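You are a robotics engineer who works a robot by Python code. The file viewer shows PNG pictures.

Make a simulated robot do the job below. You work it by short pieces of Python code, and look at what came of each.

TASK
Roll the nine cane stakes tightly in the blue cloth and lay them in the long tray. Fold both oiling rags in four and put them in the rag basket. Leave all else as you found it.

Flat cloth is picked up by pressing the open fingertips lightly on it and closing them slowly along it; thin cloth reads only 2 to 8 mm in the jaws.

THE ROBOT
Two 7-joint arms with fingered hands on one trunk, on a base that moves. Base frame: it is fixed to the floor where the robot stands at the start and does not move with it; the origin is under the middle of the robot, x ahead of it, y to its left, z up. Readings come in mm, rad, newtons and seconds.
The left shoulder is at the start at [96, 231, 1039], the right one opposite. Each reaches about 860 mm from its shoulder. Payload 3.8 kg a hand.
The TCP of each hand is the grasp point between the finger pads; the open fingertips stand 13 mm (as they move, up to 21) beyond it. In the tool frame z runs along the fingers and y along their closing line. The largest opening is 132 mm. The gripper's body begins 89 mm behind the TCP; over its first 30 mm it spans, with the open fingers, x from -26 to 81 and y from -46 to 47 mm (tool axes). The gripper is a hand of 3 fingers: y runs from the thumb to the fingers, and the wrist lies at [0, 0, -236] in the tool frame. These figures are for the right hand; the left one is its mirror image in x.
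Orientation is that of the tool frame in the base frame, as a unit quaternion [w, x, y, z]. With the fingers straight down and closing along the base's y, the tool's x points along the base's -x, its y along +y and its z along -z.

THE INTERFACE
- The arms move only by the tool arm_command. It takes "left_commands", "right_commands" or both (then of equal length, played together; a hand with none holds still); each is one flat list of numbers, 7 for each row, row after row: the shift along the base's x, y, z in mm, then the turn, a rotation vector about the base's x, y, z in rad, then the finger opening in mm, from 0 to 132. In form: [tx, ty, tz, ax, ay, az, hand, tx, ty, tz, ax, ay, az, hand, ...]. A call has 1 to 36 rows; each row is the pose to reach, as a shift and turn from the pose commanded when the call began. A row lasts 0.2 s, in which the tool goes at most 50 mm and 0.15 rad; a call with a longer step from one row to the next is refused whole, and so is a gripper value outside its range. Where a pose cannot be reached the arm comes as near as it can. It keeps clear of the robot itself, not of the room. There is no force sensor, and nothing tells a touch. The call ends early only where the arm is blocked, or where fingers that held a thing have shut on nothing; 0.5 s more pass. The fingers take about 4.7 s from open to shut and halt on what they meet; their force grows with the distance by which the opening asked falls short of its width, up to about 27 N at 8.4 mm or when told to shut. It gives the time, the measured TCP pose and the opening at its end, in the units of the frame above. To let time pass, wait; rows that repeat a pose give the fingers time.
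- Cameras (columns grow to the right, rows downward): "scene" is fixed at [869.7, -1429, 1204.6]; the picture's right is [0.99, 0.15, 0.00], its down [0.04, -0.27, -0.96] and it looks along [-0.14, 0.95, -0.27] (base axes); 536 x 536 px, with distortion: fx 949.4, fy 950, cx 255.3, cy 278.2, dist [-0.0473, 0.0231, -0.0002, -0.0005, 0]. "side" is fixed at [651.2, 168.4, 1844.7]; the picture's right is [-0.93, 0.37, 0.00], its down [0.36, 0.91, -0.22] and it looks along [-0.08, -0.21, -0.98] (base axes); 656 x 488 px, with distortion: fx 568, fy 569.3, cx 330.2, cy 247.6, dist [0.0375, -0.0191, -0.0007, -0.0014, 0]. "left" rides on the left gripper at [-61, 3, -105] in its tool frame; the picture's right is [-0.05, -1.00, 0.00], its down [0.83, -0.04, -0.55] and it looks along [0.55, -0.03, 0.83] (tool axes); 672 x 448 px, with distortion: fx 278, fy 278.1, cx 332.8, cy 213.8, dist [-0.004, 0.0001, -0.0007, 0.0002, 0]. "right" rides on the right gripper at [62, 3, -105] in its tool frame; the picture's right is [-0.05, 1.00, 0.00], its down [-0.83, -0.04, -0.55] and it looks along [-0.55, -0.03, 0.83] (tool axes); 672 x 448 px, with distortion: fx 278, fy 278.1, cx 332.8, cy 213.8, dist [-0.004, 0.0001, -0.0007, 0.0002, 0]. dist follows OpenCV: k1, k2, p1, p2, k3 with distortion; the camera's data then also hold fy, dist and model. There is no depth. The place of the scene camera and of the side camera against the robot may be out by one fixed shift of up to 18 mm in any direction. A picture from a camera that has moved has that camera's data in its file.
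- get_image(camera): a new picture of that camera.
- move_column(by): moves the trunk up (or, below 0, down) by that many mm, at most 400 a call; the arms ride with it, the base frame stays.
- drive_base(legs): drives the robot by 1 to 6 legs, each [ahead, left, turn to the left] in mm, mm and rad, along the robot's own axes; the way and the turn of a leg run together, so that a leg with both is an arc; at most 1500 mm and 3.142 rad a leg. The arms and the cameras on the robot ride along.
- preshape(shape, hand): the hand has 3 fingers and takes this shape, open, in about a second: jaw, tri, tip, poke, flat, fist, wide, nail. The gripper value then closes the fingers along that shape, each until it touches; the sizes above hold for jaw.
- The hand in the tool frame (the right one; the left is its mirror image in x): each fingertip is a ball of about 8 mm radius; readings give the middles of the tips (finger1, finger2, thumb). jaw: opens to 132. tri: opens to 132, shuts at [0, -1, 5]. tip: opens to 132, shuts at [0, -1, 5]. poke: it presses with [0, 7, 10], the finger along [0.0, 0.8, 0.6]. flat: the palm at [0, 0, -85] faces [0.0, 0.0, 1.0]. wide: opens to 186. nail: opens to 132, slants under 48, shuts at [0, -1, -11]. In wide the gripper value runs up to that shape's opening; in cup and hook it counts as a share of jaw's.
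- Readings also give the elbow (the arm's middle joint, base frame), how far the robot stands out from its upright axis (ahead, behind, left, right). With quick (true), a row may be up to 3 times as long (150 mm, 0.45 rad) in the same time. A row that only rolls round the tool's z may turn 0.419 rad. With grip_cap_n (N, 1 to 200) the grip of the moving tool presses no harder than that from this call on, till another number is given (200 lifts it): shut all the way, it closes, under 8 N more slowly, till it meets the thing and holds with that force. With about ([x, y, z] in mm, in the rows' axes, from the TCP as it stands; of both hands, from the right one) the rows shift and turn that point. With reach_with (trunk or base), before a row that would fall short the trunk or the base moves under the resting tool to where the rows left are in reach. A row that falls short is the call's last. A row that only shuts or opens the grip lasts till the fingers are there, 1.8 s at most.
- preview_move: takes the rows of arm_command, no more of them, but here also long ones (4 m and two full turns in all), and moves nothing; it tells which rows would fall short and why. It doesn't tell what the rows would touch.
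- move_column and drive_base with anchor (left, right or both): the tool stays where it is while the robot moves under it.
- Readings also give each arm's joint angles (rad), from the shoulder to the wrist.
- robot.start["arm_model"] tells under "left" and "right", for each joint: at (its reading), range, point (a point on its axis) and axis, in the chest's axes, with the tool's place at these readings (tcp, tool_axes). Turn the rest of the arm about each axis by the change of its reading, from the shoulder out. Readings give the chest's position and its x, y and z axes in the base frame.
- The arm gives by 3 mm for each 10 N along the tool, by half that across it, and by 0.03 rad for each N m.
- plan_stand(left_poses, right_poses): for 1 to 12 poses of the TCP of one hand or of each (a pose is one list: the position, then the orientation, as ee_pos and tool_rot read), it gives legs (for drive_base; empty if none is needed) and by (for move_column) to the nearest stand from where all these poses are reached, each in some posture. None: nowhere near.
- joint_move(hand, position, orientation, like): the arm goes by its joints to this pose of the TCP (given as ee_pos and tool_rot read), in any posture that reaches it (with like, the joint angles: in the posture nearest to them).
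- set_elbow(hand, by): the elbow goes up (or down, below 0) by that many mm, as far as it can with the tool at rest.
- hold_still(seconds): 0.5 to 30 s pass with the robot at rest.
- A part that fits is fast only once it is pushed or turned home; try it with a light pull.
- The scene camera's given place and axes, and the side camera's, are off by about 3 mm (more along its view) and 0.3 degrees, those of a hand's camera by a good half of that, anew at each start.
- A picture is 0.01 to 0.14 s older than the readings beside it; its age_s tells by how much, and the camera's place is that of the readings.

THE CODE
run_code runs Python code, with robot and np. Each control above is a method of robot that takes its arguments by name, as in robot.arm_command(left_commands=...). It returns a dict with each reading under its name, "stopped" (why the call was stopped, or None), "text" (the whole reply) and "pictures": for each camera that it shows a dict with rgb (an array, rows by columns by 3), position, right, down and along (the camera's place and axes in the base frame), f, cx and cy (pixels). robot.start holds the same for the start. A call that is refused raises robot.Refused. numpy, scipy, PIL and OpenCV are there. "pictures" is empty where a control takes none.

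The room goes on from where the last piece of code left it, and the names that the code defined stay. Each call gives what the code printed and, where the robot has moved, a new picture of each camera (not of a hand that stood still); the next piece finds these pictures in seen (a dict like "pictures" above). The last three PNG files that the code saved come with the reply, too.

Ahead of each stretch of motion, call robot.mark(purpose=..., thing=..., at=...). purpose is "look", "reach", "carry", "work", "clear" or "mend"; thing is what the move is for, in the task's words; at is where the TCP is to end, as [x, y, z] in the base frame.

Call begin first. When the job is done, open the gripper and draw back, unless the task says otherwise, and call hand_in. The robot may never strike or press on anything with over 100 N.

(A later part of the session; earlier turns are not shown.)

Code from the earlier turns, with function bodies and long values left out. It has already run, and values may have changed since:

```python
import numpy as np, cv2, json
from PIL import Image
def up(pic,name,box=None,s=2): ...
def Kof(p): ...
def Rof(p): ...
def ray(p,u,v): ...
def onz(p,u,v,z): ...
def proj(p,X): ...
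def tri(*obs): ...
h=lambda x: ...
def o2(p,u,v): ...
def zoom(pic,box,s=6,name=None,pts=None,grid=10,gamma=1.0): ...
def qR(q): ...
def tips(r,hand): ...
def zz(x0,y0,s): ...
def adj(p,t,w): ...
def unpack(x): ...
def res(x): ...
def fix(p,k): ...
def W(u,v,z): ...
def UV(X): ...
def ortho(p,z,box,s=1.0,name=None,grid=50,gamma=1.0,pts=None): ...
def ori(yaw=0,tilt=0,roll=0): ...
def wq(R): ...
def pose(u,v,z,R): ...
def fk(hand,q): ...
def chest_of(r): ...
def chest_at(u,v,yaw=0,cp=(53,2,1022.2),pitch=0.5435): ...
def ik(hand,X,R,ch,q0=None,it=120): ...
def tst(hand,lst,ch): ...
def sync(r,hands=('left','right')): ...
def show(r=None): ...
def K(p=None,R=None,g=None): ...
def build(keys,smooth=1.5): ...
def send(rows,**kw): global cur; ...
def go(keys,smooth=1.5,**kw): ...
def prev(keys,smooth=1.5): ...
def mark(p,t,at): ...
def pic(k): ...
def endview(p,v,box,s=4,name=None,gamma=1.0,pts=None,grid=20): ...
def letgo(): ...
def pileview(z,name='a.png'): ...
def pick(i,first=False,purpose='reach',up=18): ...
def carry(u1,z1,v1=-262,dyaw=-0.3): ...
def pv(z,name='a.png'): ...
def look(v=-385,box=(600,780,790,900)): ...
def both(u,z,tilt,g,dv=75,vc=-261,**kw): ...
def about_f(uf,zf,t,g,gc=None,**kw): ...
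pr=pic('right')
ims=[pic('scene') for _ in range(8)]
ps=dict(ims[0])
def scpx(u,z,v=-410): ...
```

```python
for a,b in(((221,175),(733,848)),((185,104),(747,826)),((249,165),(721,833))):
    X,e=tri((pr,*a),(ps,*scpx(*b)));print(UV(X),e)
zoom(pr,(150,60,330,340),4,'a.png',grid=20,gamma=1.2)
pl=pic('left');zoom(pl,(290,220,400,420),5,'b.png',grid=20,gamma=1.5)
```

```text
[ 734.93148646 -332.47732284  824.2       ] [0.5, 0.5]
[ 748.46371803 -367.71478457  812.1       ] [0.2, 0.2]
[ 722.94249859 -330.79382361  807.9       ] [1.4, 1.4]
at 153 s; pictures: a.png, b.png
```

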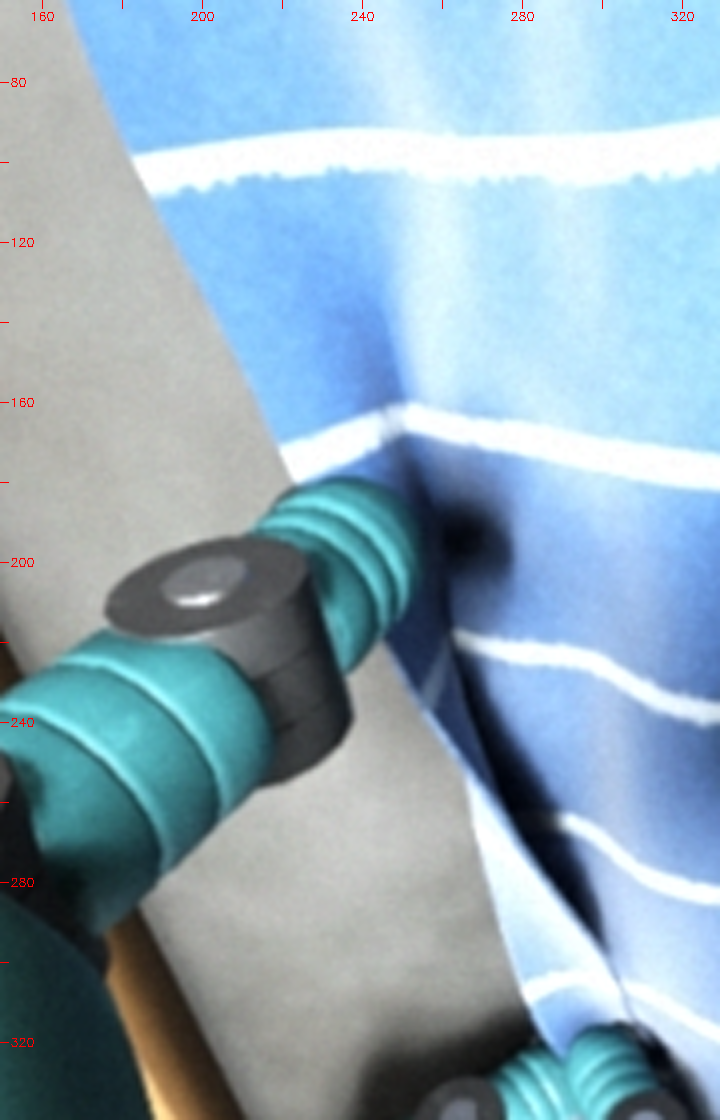

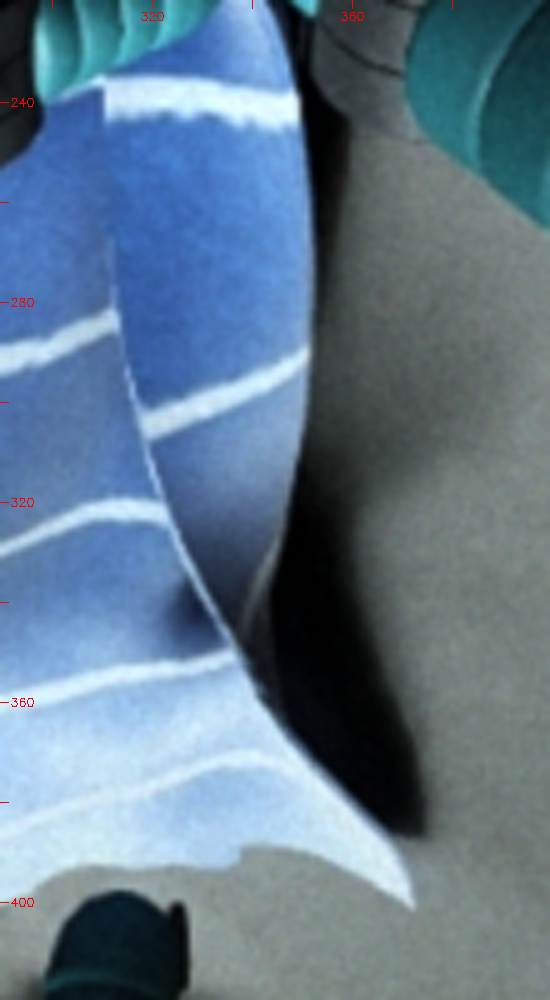

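```python
mark('reach','hem of the blue cloth',(728,-333,820.5))
r=go([dict(R=((715,-334,862),ori(90,5),46),n=3.5),
      dict(R=((742,-333,846),ori(90,8),32),n=2.5),
      dict(R=((742.5,-333,821),ori(90,8),30),n=3),
      dict(R=((728,-333,820.5),ori(90,8),0),n=7),
      dict(R=((728,-333,820.5),ori(90,8),0),n=1)],grip_cap_n=16)
show();look()
```

```text
left uvz [ 717.6 -186.4  833.3] w 0.0 zax [-0.34 -0.   -0.94] yax [-0.94  0.    0.34] tips [[-12.4, 8.2, 4.9], [11.7, 6.3, 6.8], [-0.3, -7.4, 5.2]] q [ 2.22  0.36 -1.71  0.34 -1.02  1.85  0.46] elb [ 517.  -84. 1053.]
right uvz [ 727.9 -332.9  820.9] w 5.0 zax [-0.14  0.   -0.99] yax [-0.99  0.    0.14] tips [[11.8, 6.2, 4.6], [-12.0, 8.1, 3.0], [0.4, -6.0, 2.1]] q [ 2.12  0.66 -1.39  0.95  1.77 -1.67 -2.38] elb [ 524. -516. 1053.]
t 156.9 stopped None
at 158 s; pictures: scene, right, side, a.png, b.png
```

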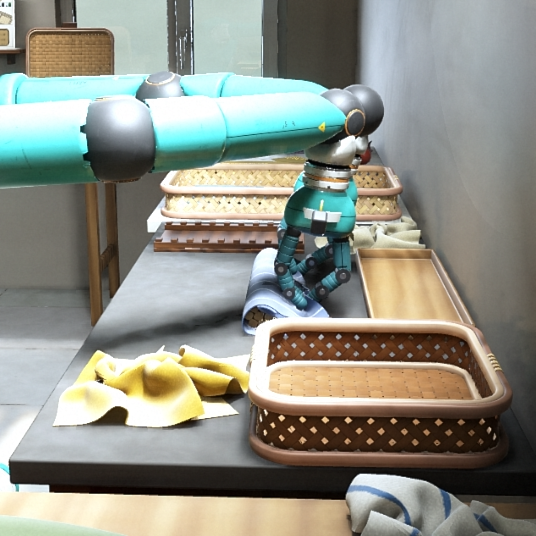

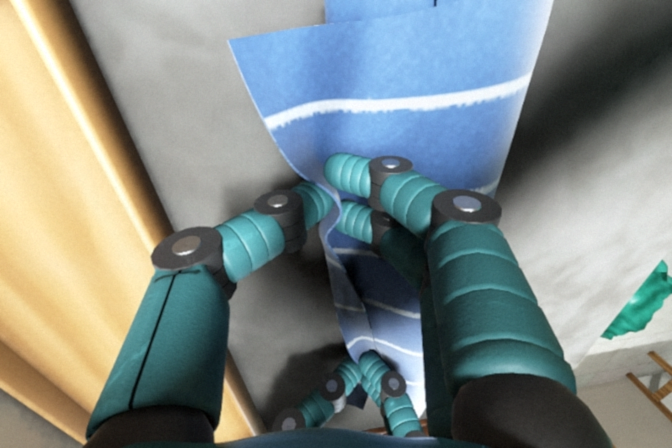

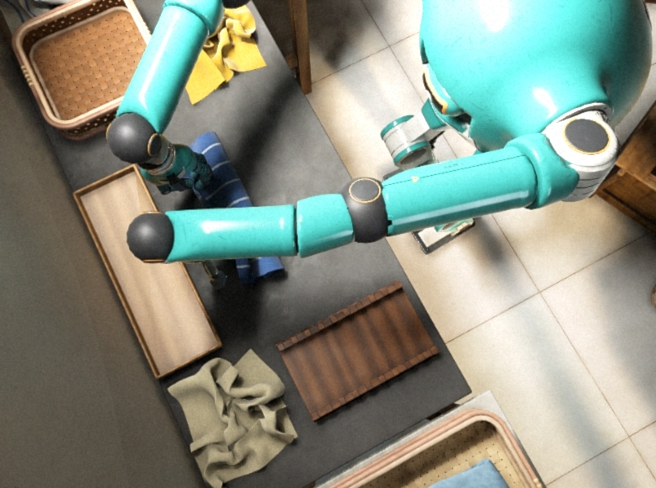

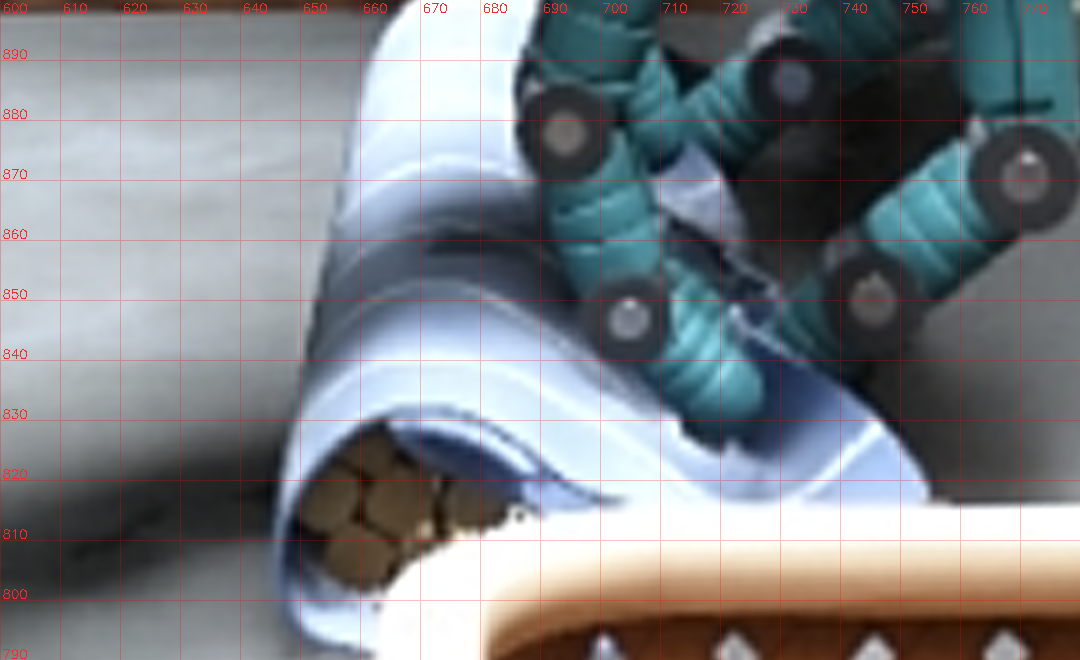

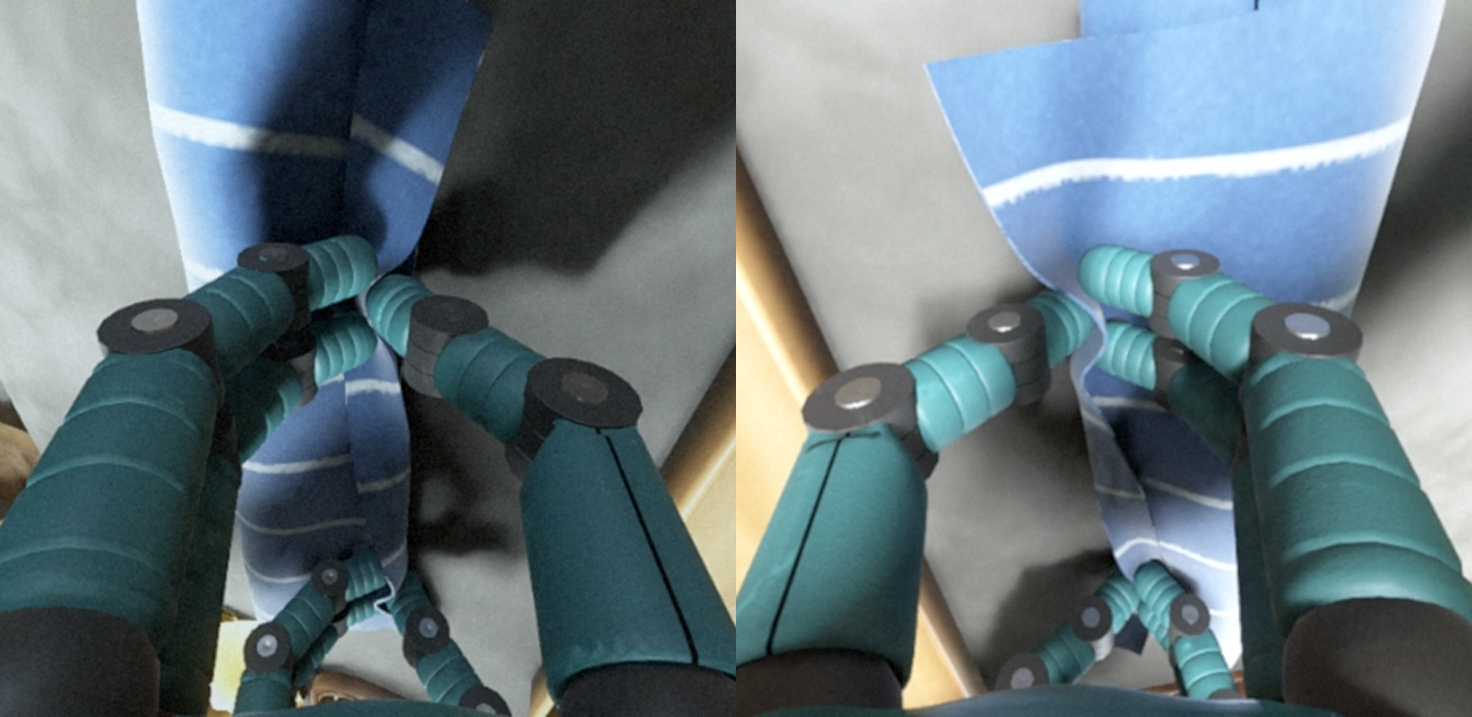

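```python
mark('work','blue cloth, drawn tight round the stakes',(757,-333,841))
K=[dict(L=((729,-186,841),ori(90,12),0),R=((743,-333,835),ori(90,4),0),n=4),
   dict(L=((743,-186,846),ori(90,3),0),R=((757,-333,842),ori(90,0),0),n=4)]
prev(K)
r=go(K);show();look()
ps=pic('side');ortho(ps,815,(600,820,-450,-70),3,'c.png',grid=20,gamma=0.7)
```

```text
10 rows: every row is in reach
left fingertips at the last pose, as now bent (base frame): [[749.0, -95.0, 841.0], [754.0, -119.0, 840.0], [766.0, -106.0, 841.0]]
right fingertips at the last pose, as now bent (base frame): [[782.0, -263.0, 838.0], [779.0, -240.0, 839.0], [794.0, -250.0, 840.0]]
left uvz [ 744.  -186.4  846. ] w 0.0 zax [-0.05  0.   -1.  ] yax [-1.    0.    0.05] tips [[-11.2, 3.0, 5.1], [12.3, 7.2, 6.3], [1.0, -5.8, 5.2]] q [ 2.33  0.62 -1.77  0.92 -1.1   1.48  0.72] elb [ 516.  -10. 1108.]
right uvz [ 756.7 -333.2  841.5] w 5.0 zax [-0.  0. -1.] yax [-1. -0.  0.] tips [[12.0, 6.4, 2.5], [-12.0, 8.1, 3.0], [0.4, -6.0, 2.1]] q [ 2.16  0.68 -1.4   0.96  1.7  -1.6  -2.38] elb [ 523. -518. 1067.]
t 160.3 stopped None
at 161 s; pictures: scene, right, left, side, a.png, b.png, c.png
```

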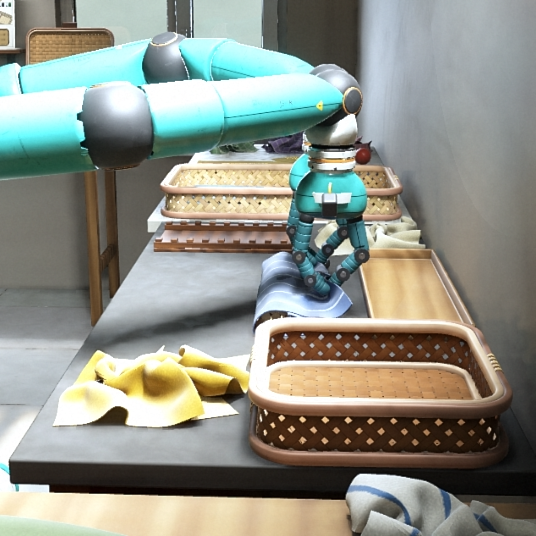

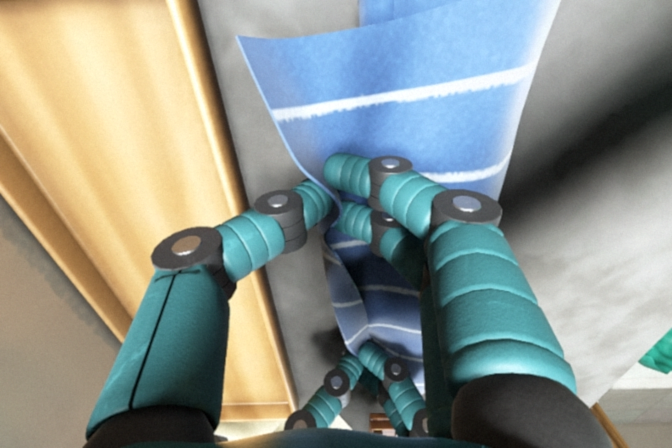

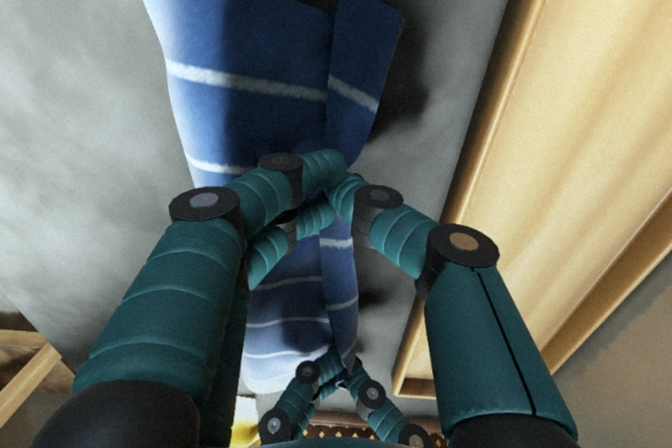

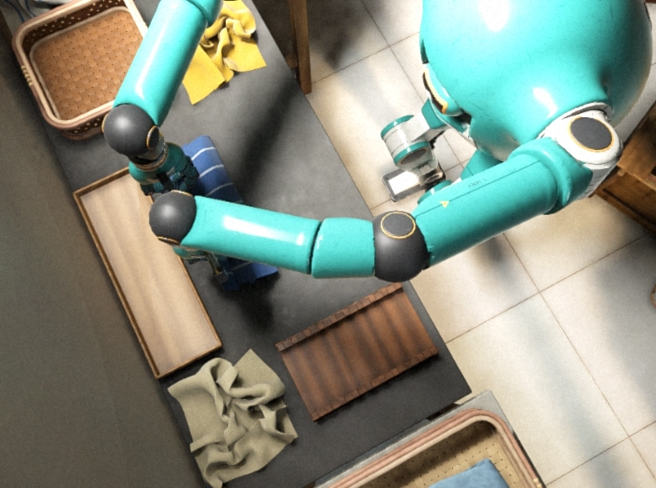

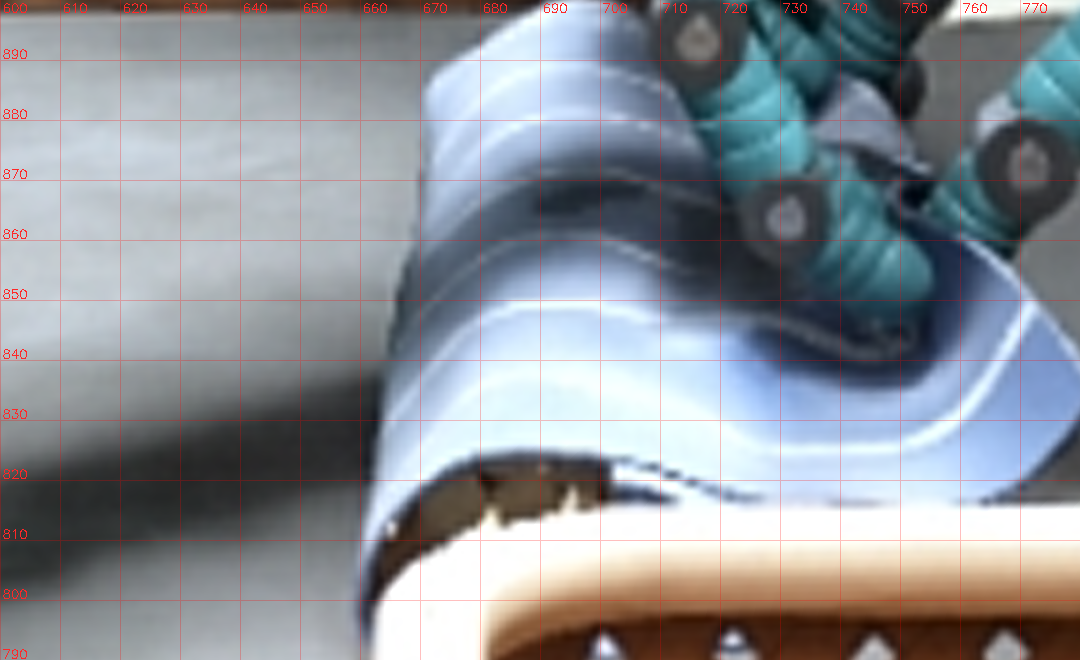

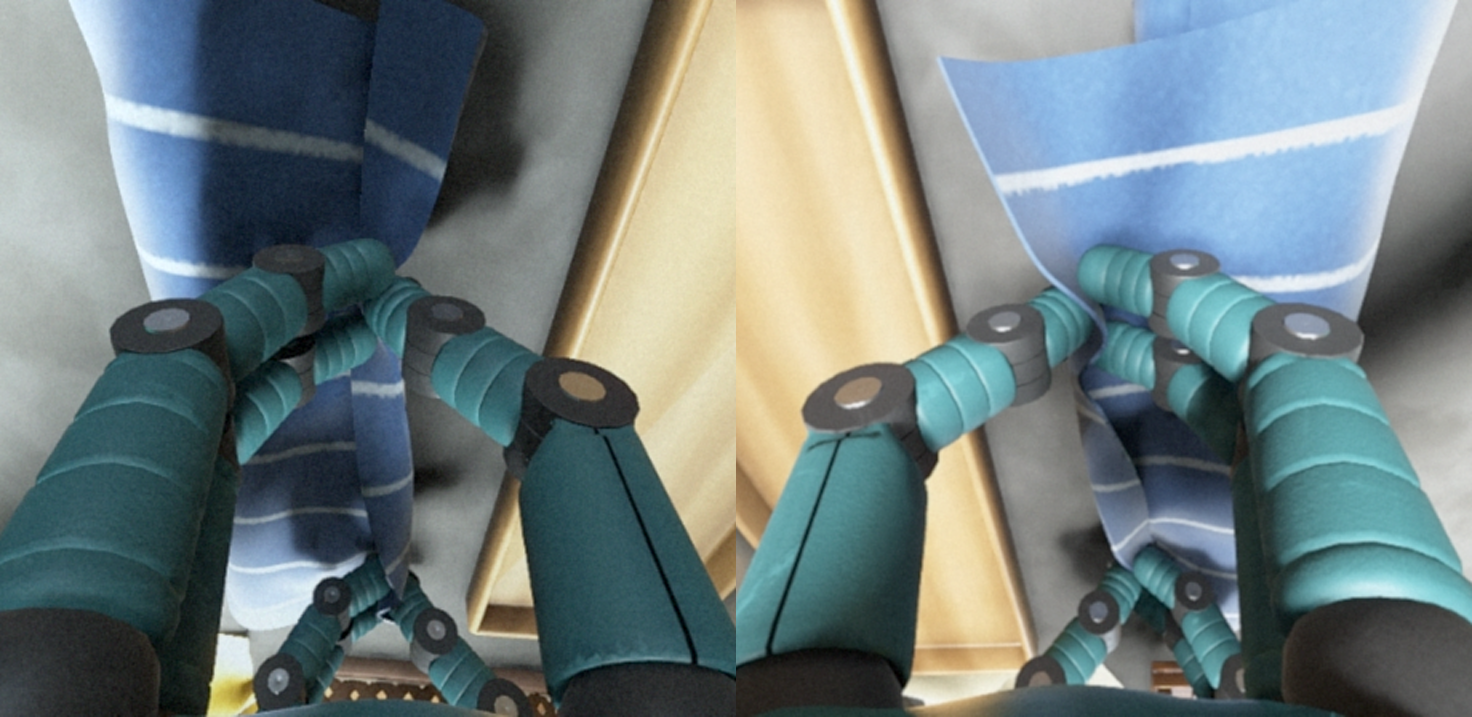

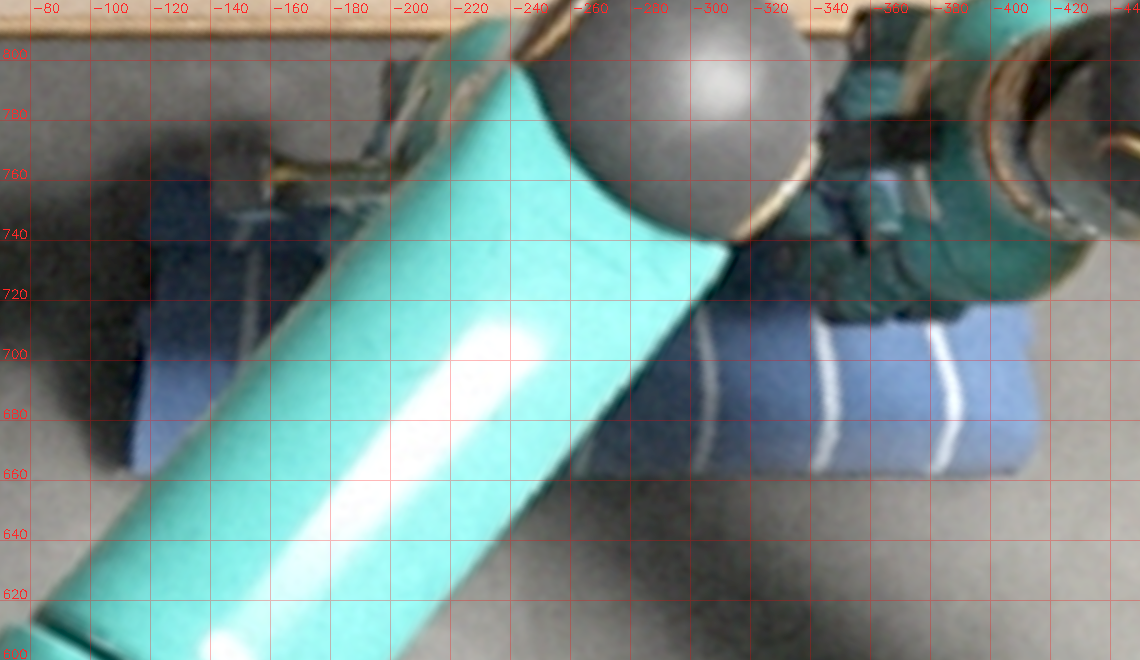

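```python
pr=pic('right');pl=pic('left')
a=ortho(pr,806,(640,800,-430,-330),5,grid=10,gamma=1.3)
b=ortho(pl,806,(640,800,-190,-90),5,grid=10,gamma=0.6)
Image.fromarray(np.hstack([b,a])).save('a.png')
ims=[pic('scene') for _ in range(8)]
ps=dict(ims[0]);ps['rgb']=np.mean([p['rgb'].astype(float) for p in ims],0).astype(np.uint8)
endview(ps,-405,(645,785,785,870),8,'b.png',grid=10,gamma=1.3)
pd=pic('side');ortho(pd,806,(630,800,-170,-70),6,'c.png',grid=10,gamma=0.5)
```

```text
at 161 s; pictures: a.png, b.png, c.png
```

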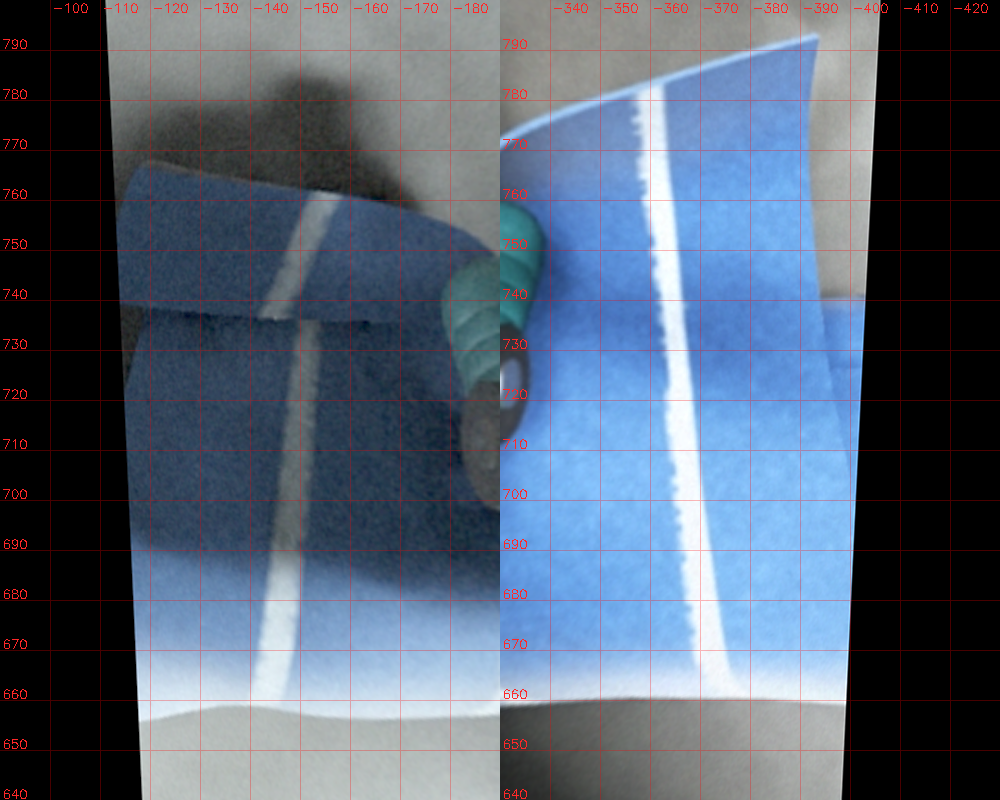

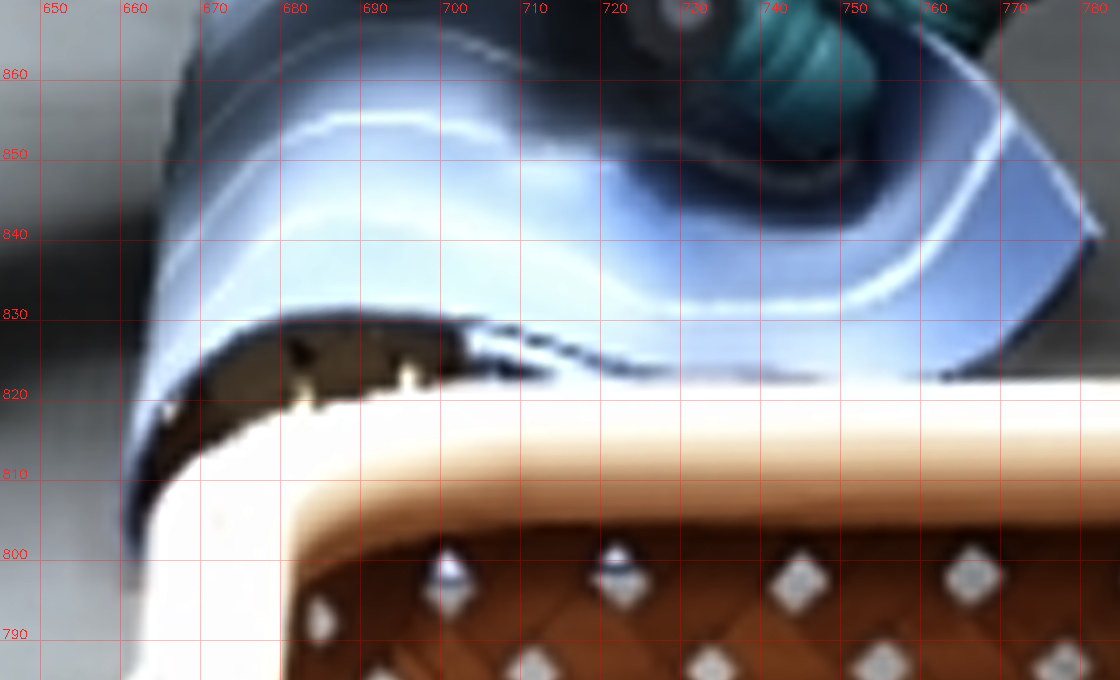

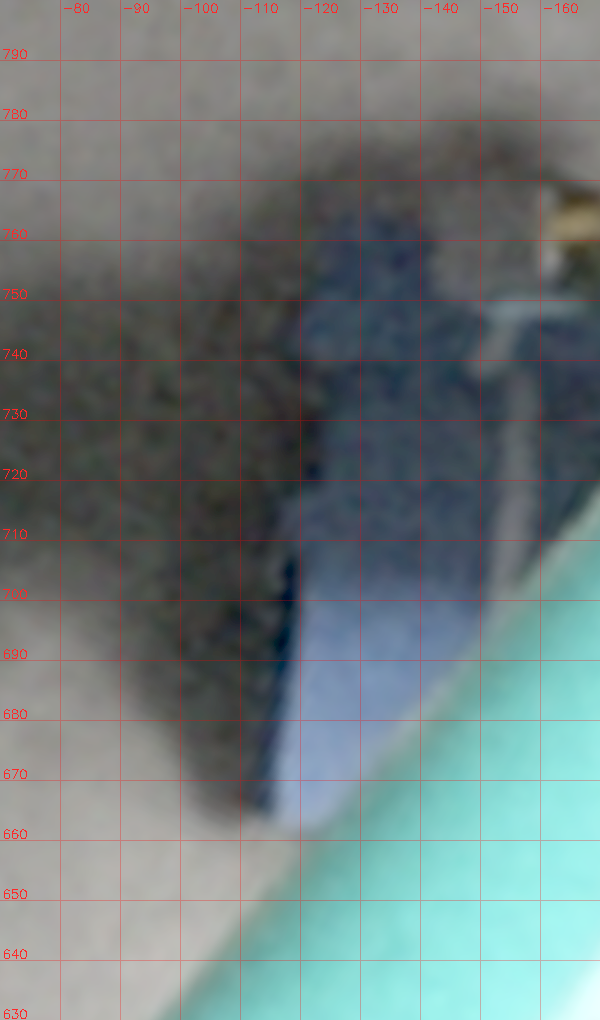

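```python
mark('mend','inner flap of the blue cloth',(692,-333,918))
K=[dict(L=((733,-186,872),ori(90,2),0),R=((745,-333,876),ori(90,0),0),n=2.5),
   dict(L=((712,-186,896),ori(90,0),0),R=((720,-333,903),ori(90,0),0),n=2.5),
   dict(L=((688,-186,907),ori(90,0),0),R=((692,-333,918),ori(90,0),0),n=2.5)]
r=go(K);show();look(box=(630,810,790,920))
ps=pic('side');ortho(ps,820,(600,820,-450,-70),3,'c.png',grid=20,gamma=0.7)
```

```text
left uvz [ 688.6 -187.   907.5] w 0.0 zax [-0.  0. -1.] yax [-1.  0.  0.] tips [[-11.2, 3.0, 5.1], [12.3, 7.2, 6.3], [1.0, -5.8, 5.2]] q [ 2.48  0.8  -1.74  1.31 -1.1   1.47  0.94] elb [ 493.   38. 1162.]
right uvz [ 691.3 -333.1  918.2] w 5.0 zax [-0.  0. -1.] yax [-1. -0.  0.] tips [[12.0, 6.4, 2.5], [-12.0, 8.1, 3.0], [0.4, -6.0, 2.1]] q [ 2.26  0.84 -1.34  1.32  1.78 -1.7  -2.15] elb [ 507. -563. 1110.]
t 162.7 stopped None
at 163 s; pictures: scene, right, left, side, a.png, b.png, c.png
```

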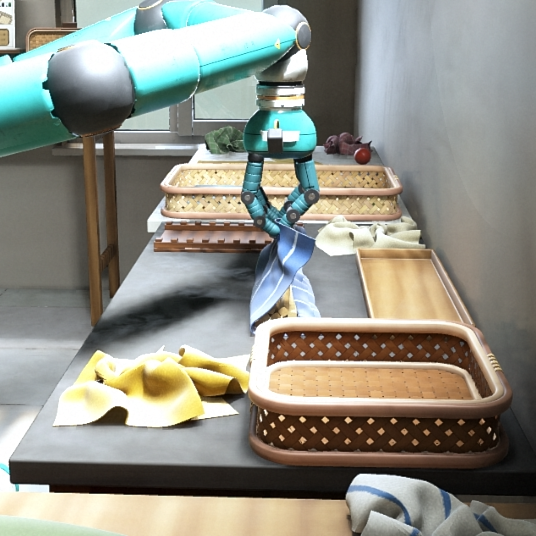

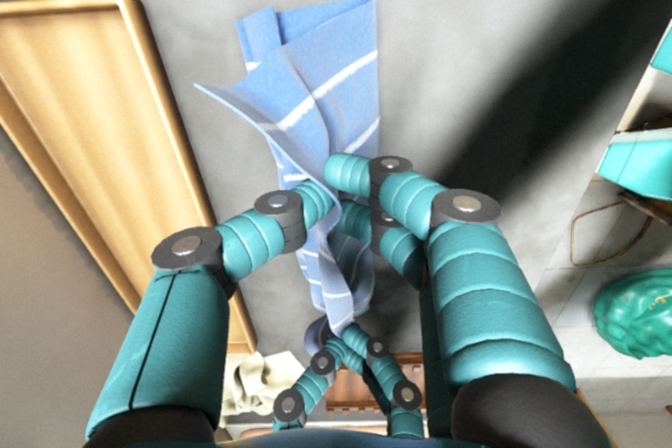

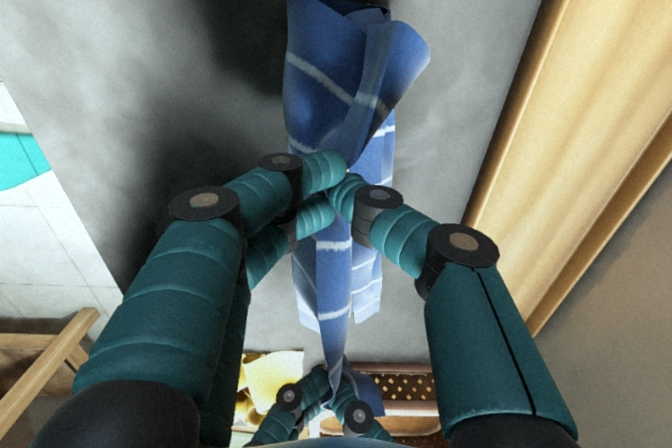

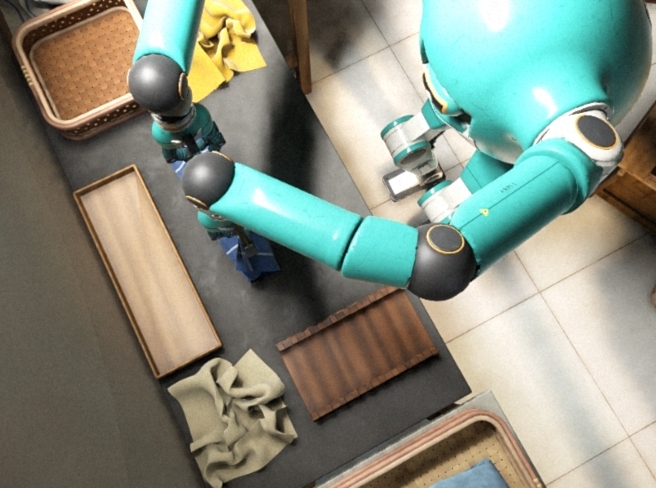

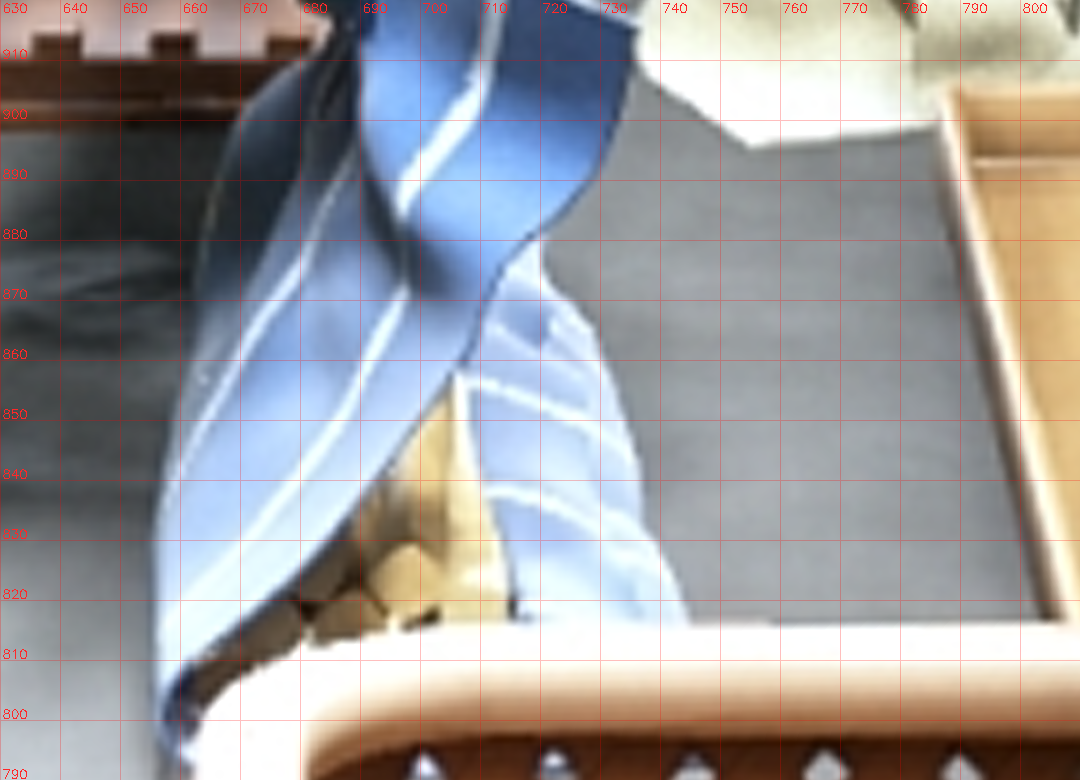

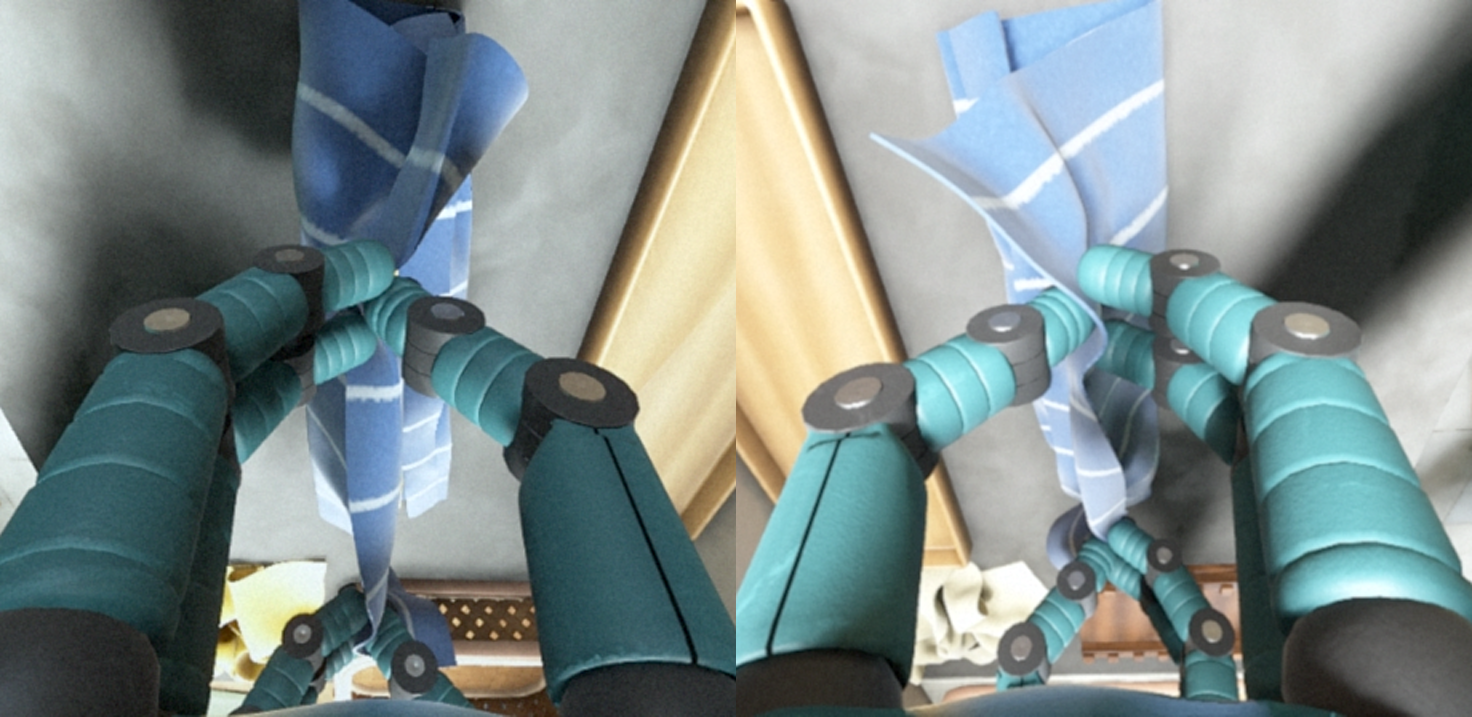

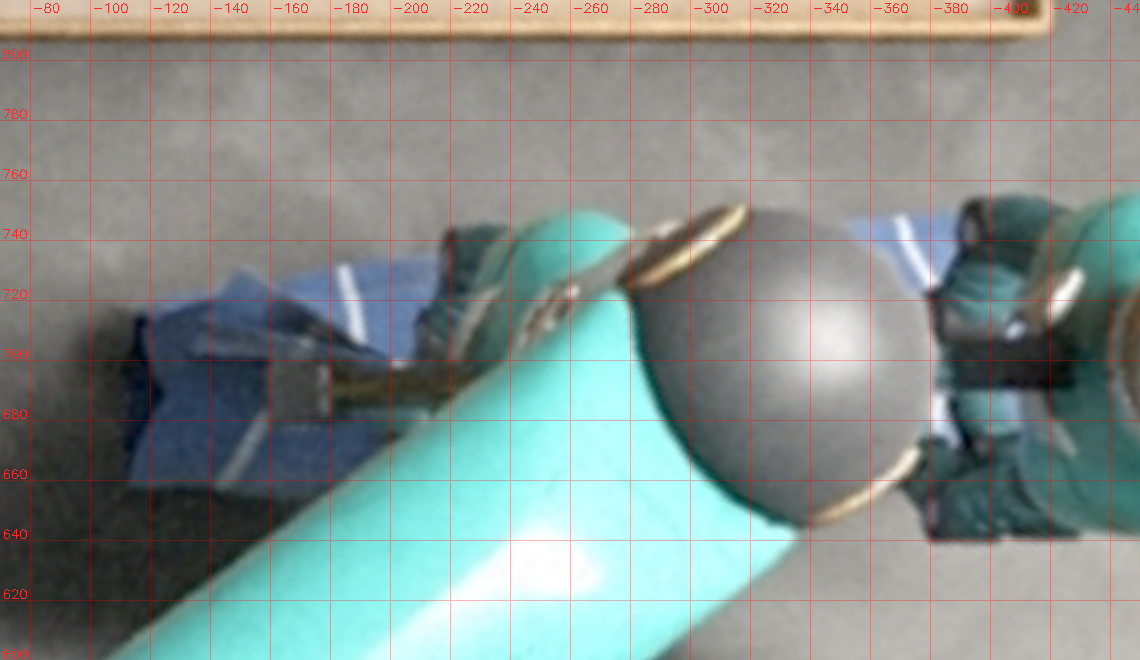

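```python
def avg(cam,n=6):
    ims=[pic(cam) for _ in range(n)]
    p=dict(ims[0]);p['rgb']=np.mean([q['rgb'].astype(float) for q in ims],0).round().astype(np.uint8);return p
pr=avg('right');pl=avg('left');ps=avg('scene')
a=ortho(pr,815,(630,780,-430,-90),3.5,grid=20,gamma=1.3)
b=ortho(pl,815,(630,780,-430,-90),3.5,grid=20,gamma=0.8)
Image.fromarray(np.vstack([a,b])).save('a.png')
endview(ps,-385,(645,765,790,890),9,'b.png',grid=10,gamma=1.0)
Image.fromarray(np.hstack([zoom(pr,(200,0,400,130),4,gamma=1.6,grid=0)[:520,:760],zoom(pl,(270,0,440,130),4,gamma=0.6,grid=0)[:520]])).save('c.png')
```

```text
at 163 s; pictures: a.png, b.png, c.png
```

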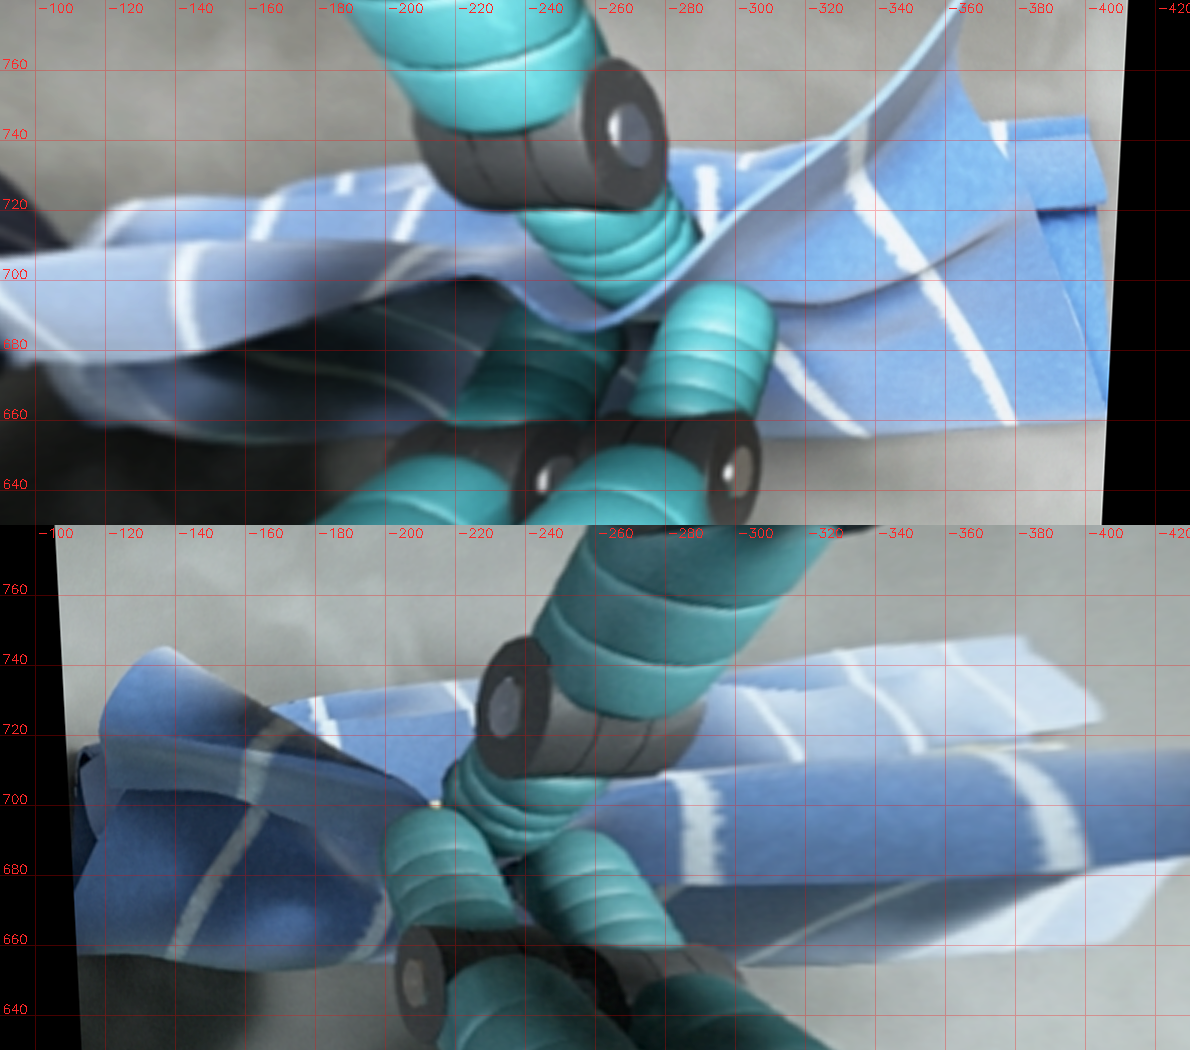

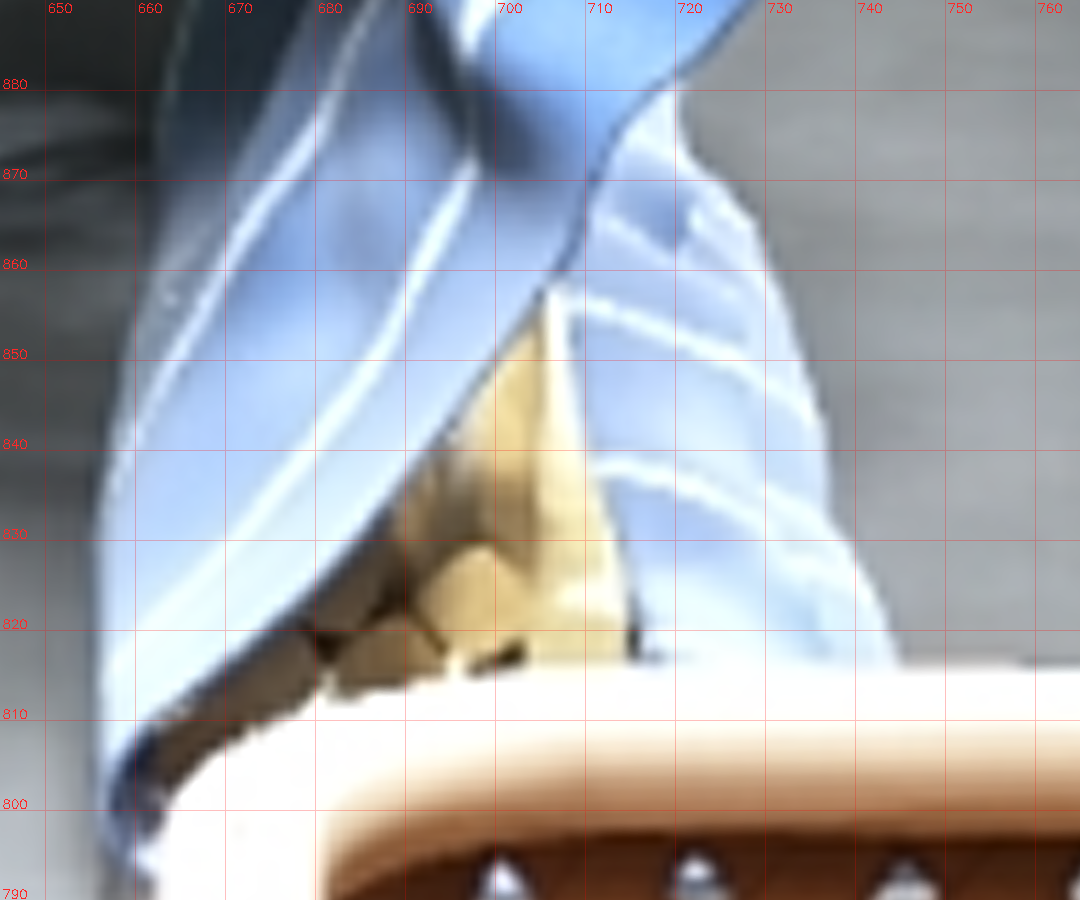

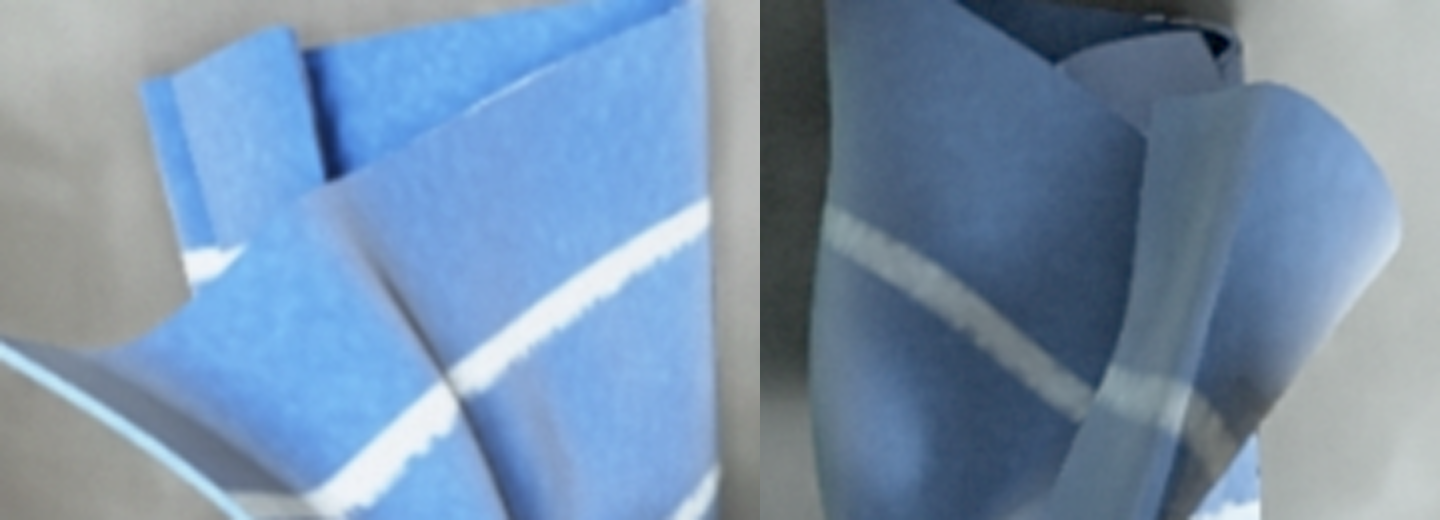

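```python
mark('work','cane stakes, rolled into the pocket of the blue cloth',(694,-333,938))
r=go([dict(L=((691,-186,927),ori(90,0),0),R=((694,-333,938),ori(90,0),0),n=6)])
def look2(box=(645,785,790,890)):
    pr=avg('right',3);pl=avg('left',3);ps=avg('scene')
    a=ortho(pr,815,(630,800,-430,-90),3.2,grid=20,gamma=1.3)
    b=ortho(pl,815,(630,800,-430,-90),3.2,grid=20,gamma=0.8)
    Image.fromarray(np.vstack([a,b])).save('a.png')
    endview(ps,-385,box,8,'b.png',grid=10,gamma=1.0)
    ortho(pic('side'),815,(620,820,-450,-70),3,'c.png',grid=20,gamma=0.7)
show();look2()
```

```text
left uvz [ 691.1 -186.9  927.3] w 0.0 zax [-0.  0. -1.] yax [-1.  0.  0.] tips [[-11.2, 3.0, 5.1], [12.3, 7.2, 6.3], [1.0, -5.8, 5.2]] q [ 2.5   0.79 -1.73  1.26 -1.08  1.51  0.92] elb [ 490.   34. 1169.]
right uvz [ 693.9 -333.   937.8] w 5.0 zax [-0.  0. -1.] yax [-1. -0.  0.] tips [[12.0, 6.4, 2.5], [-12.0, 8.1, 3.0], [0.4, -6.0, 2.1]] q [ 2.28  0.83 -1.32  1.27  1.79 -1.74 -2.17] elb [ 506. -558. 1118.]
t 164.9 stopped None
at 165 s; pictures: scene, right, left, side, a.png, b.png, c.png
```

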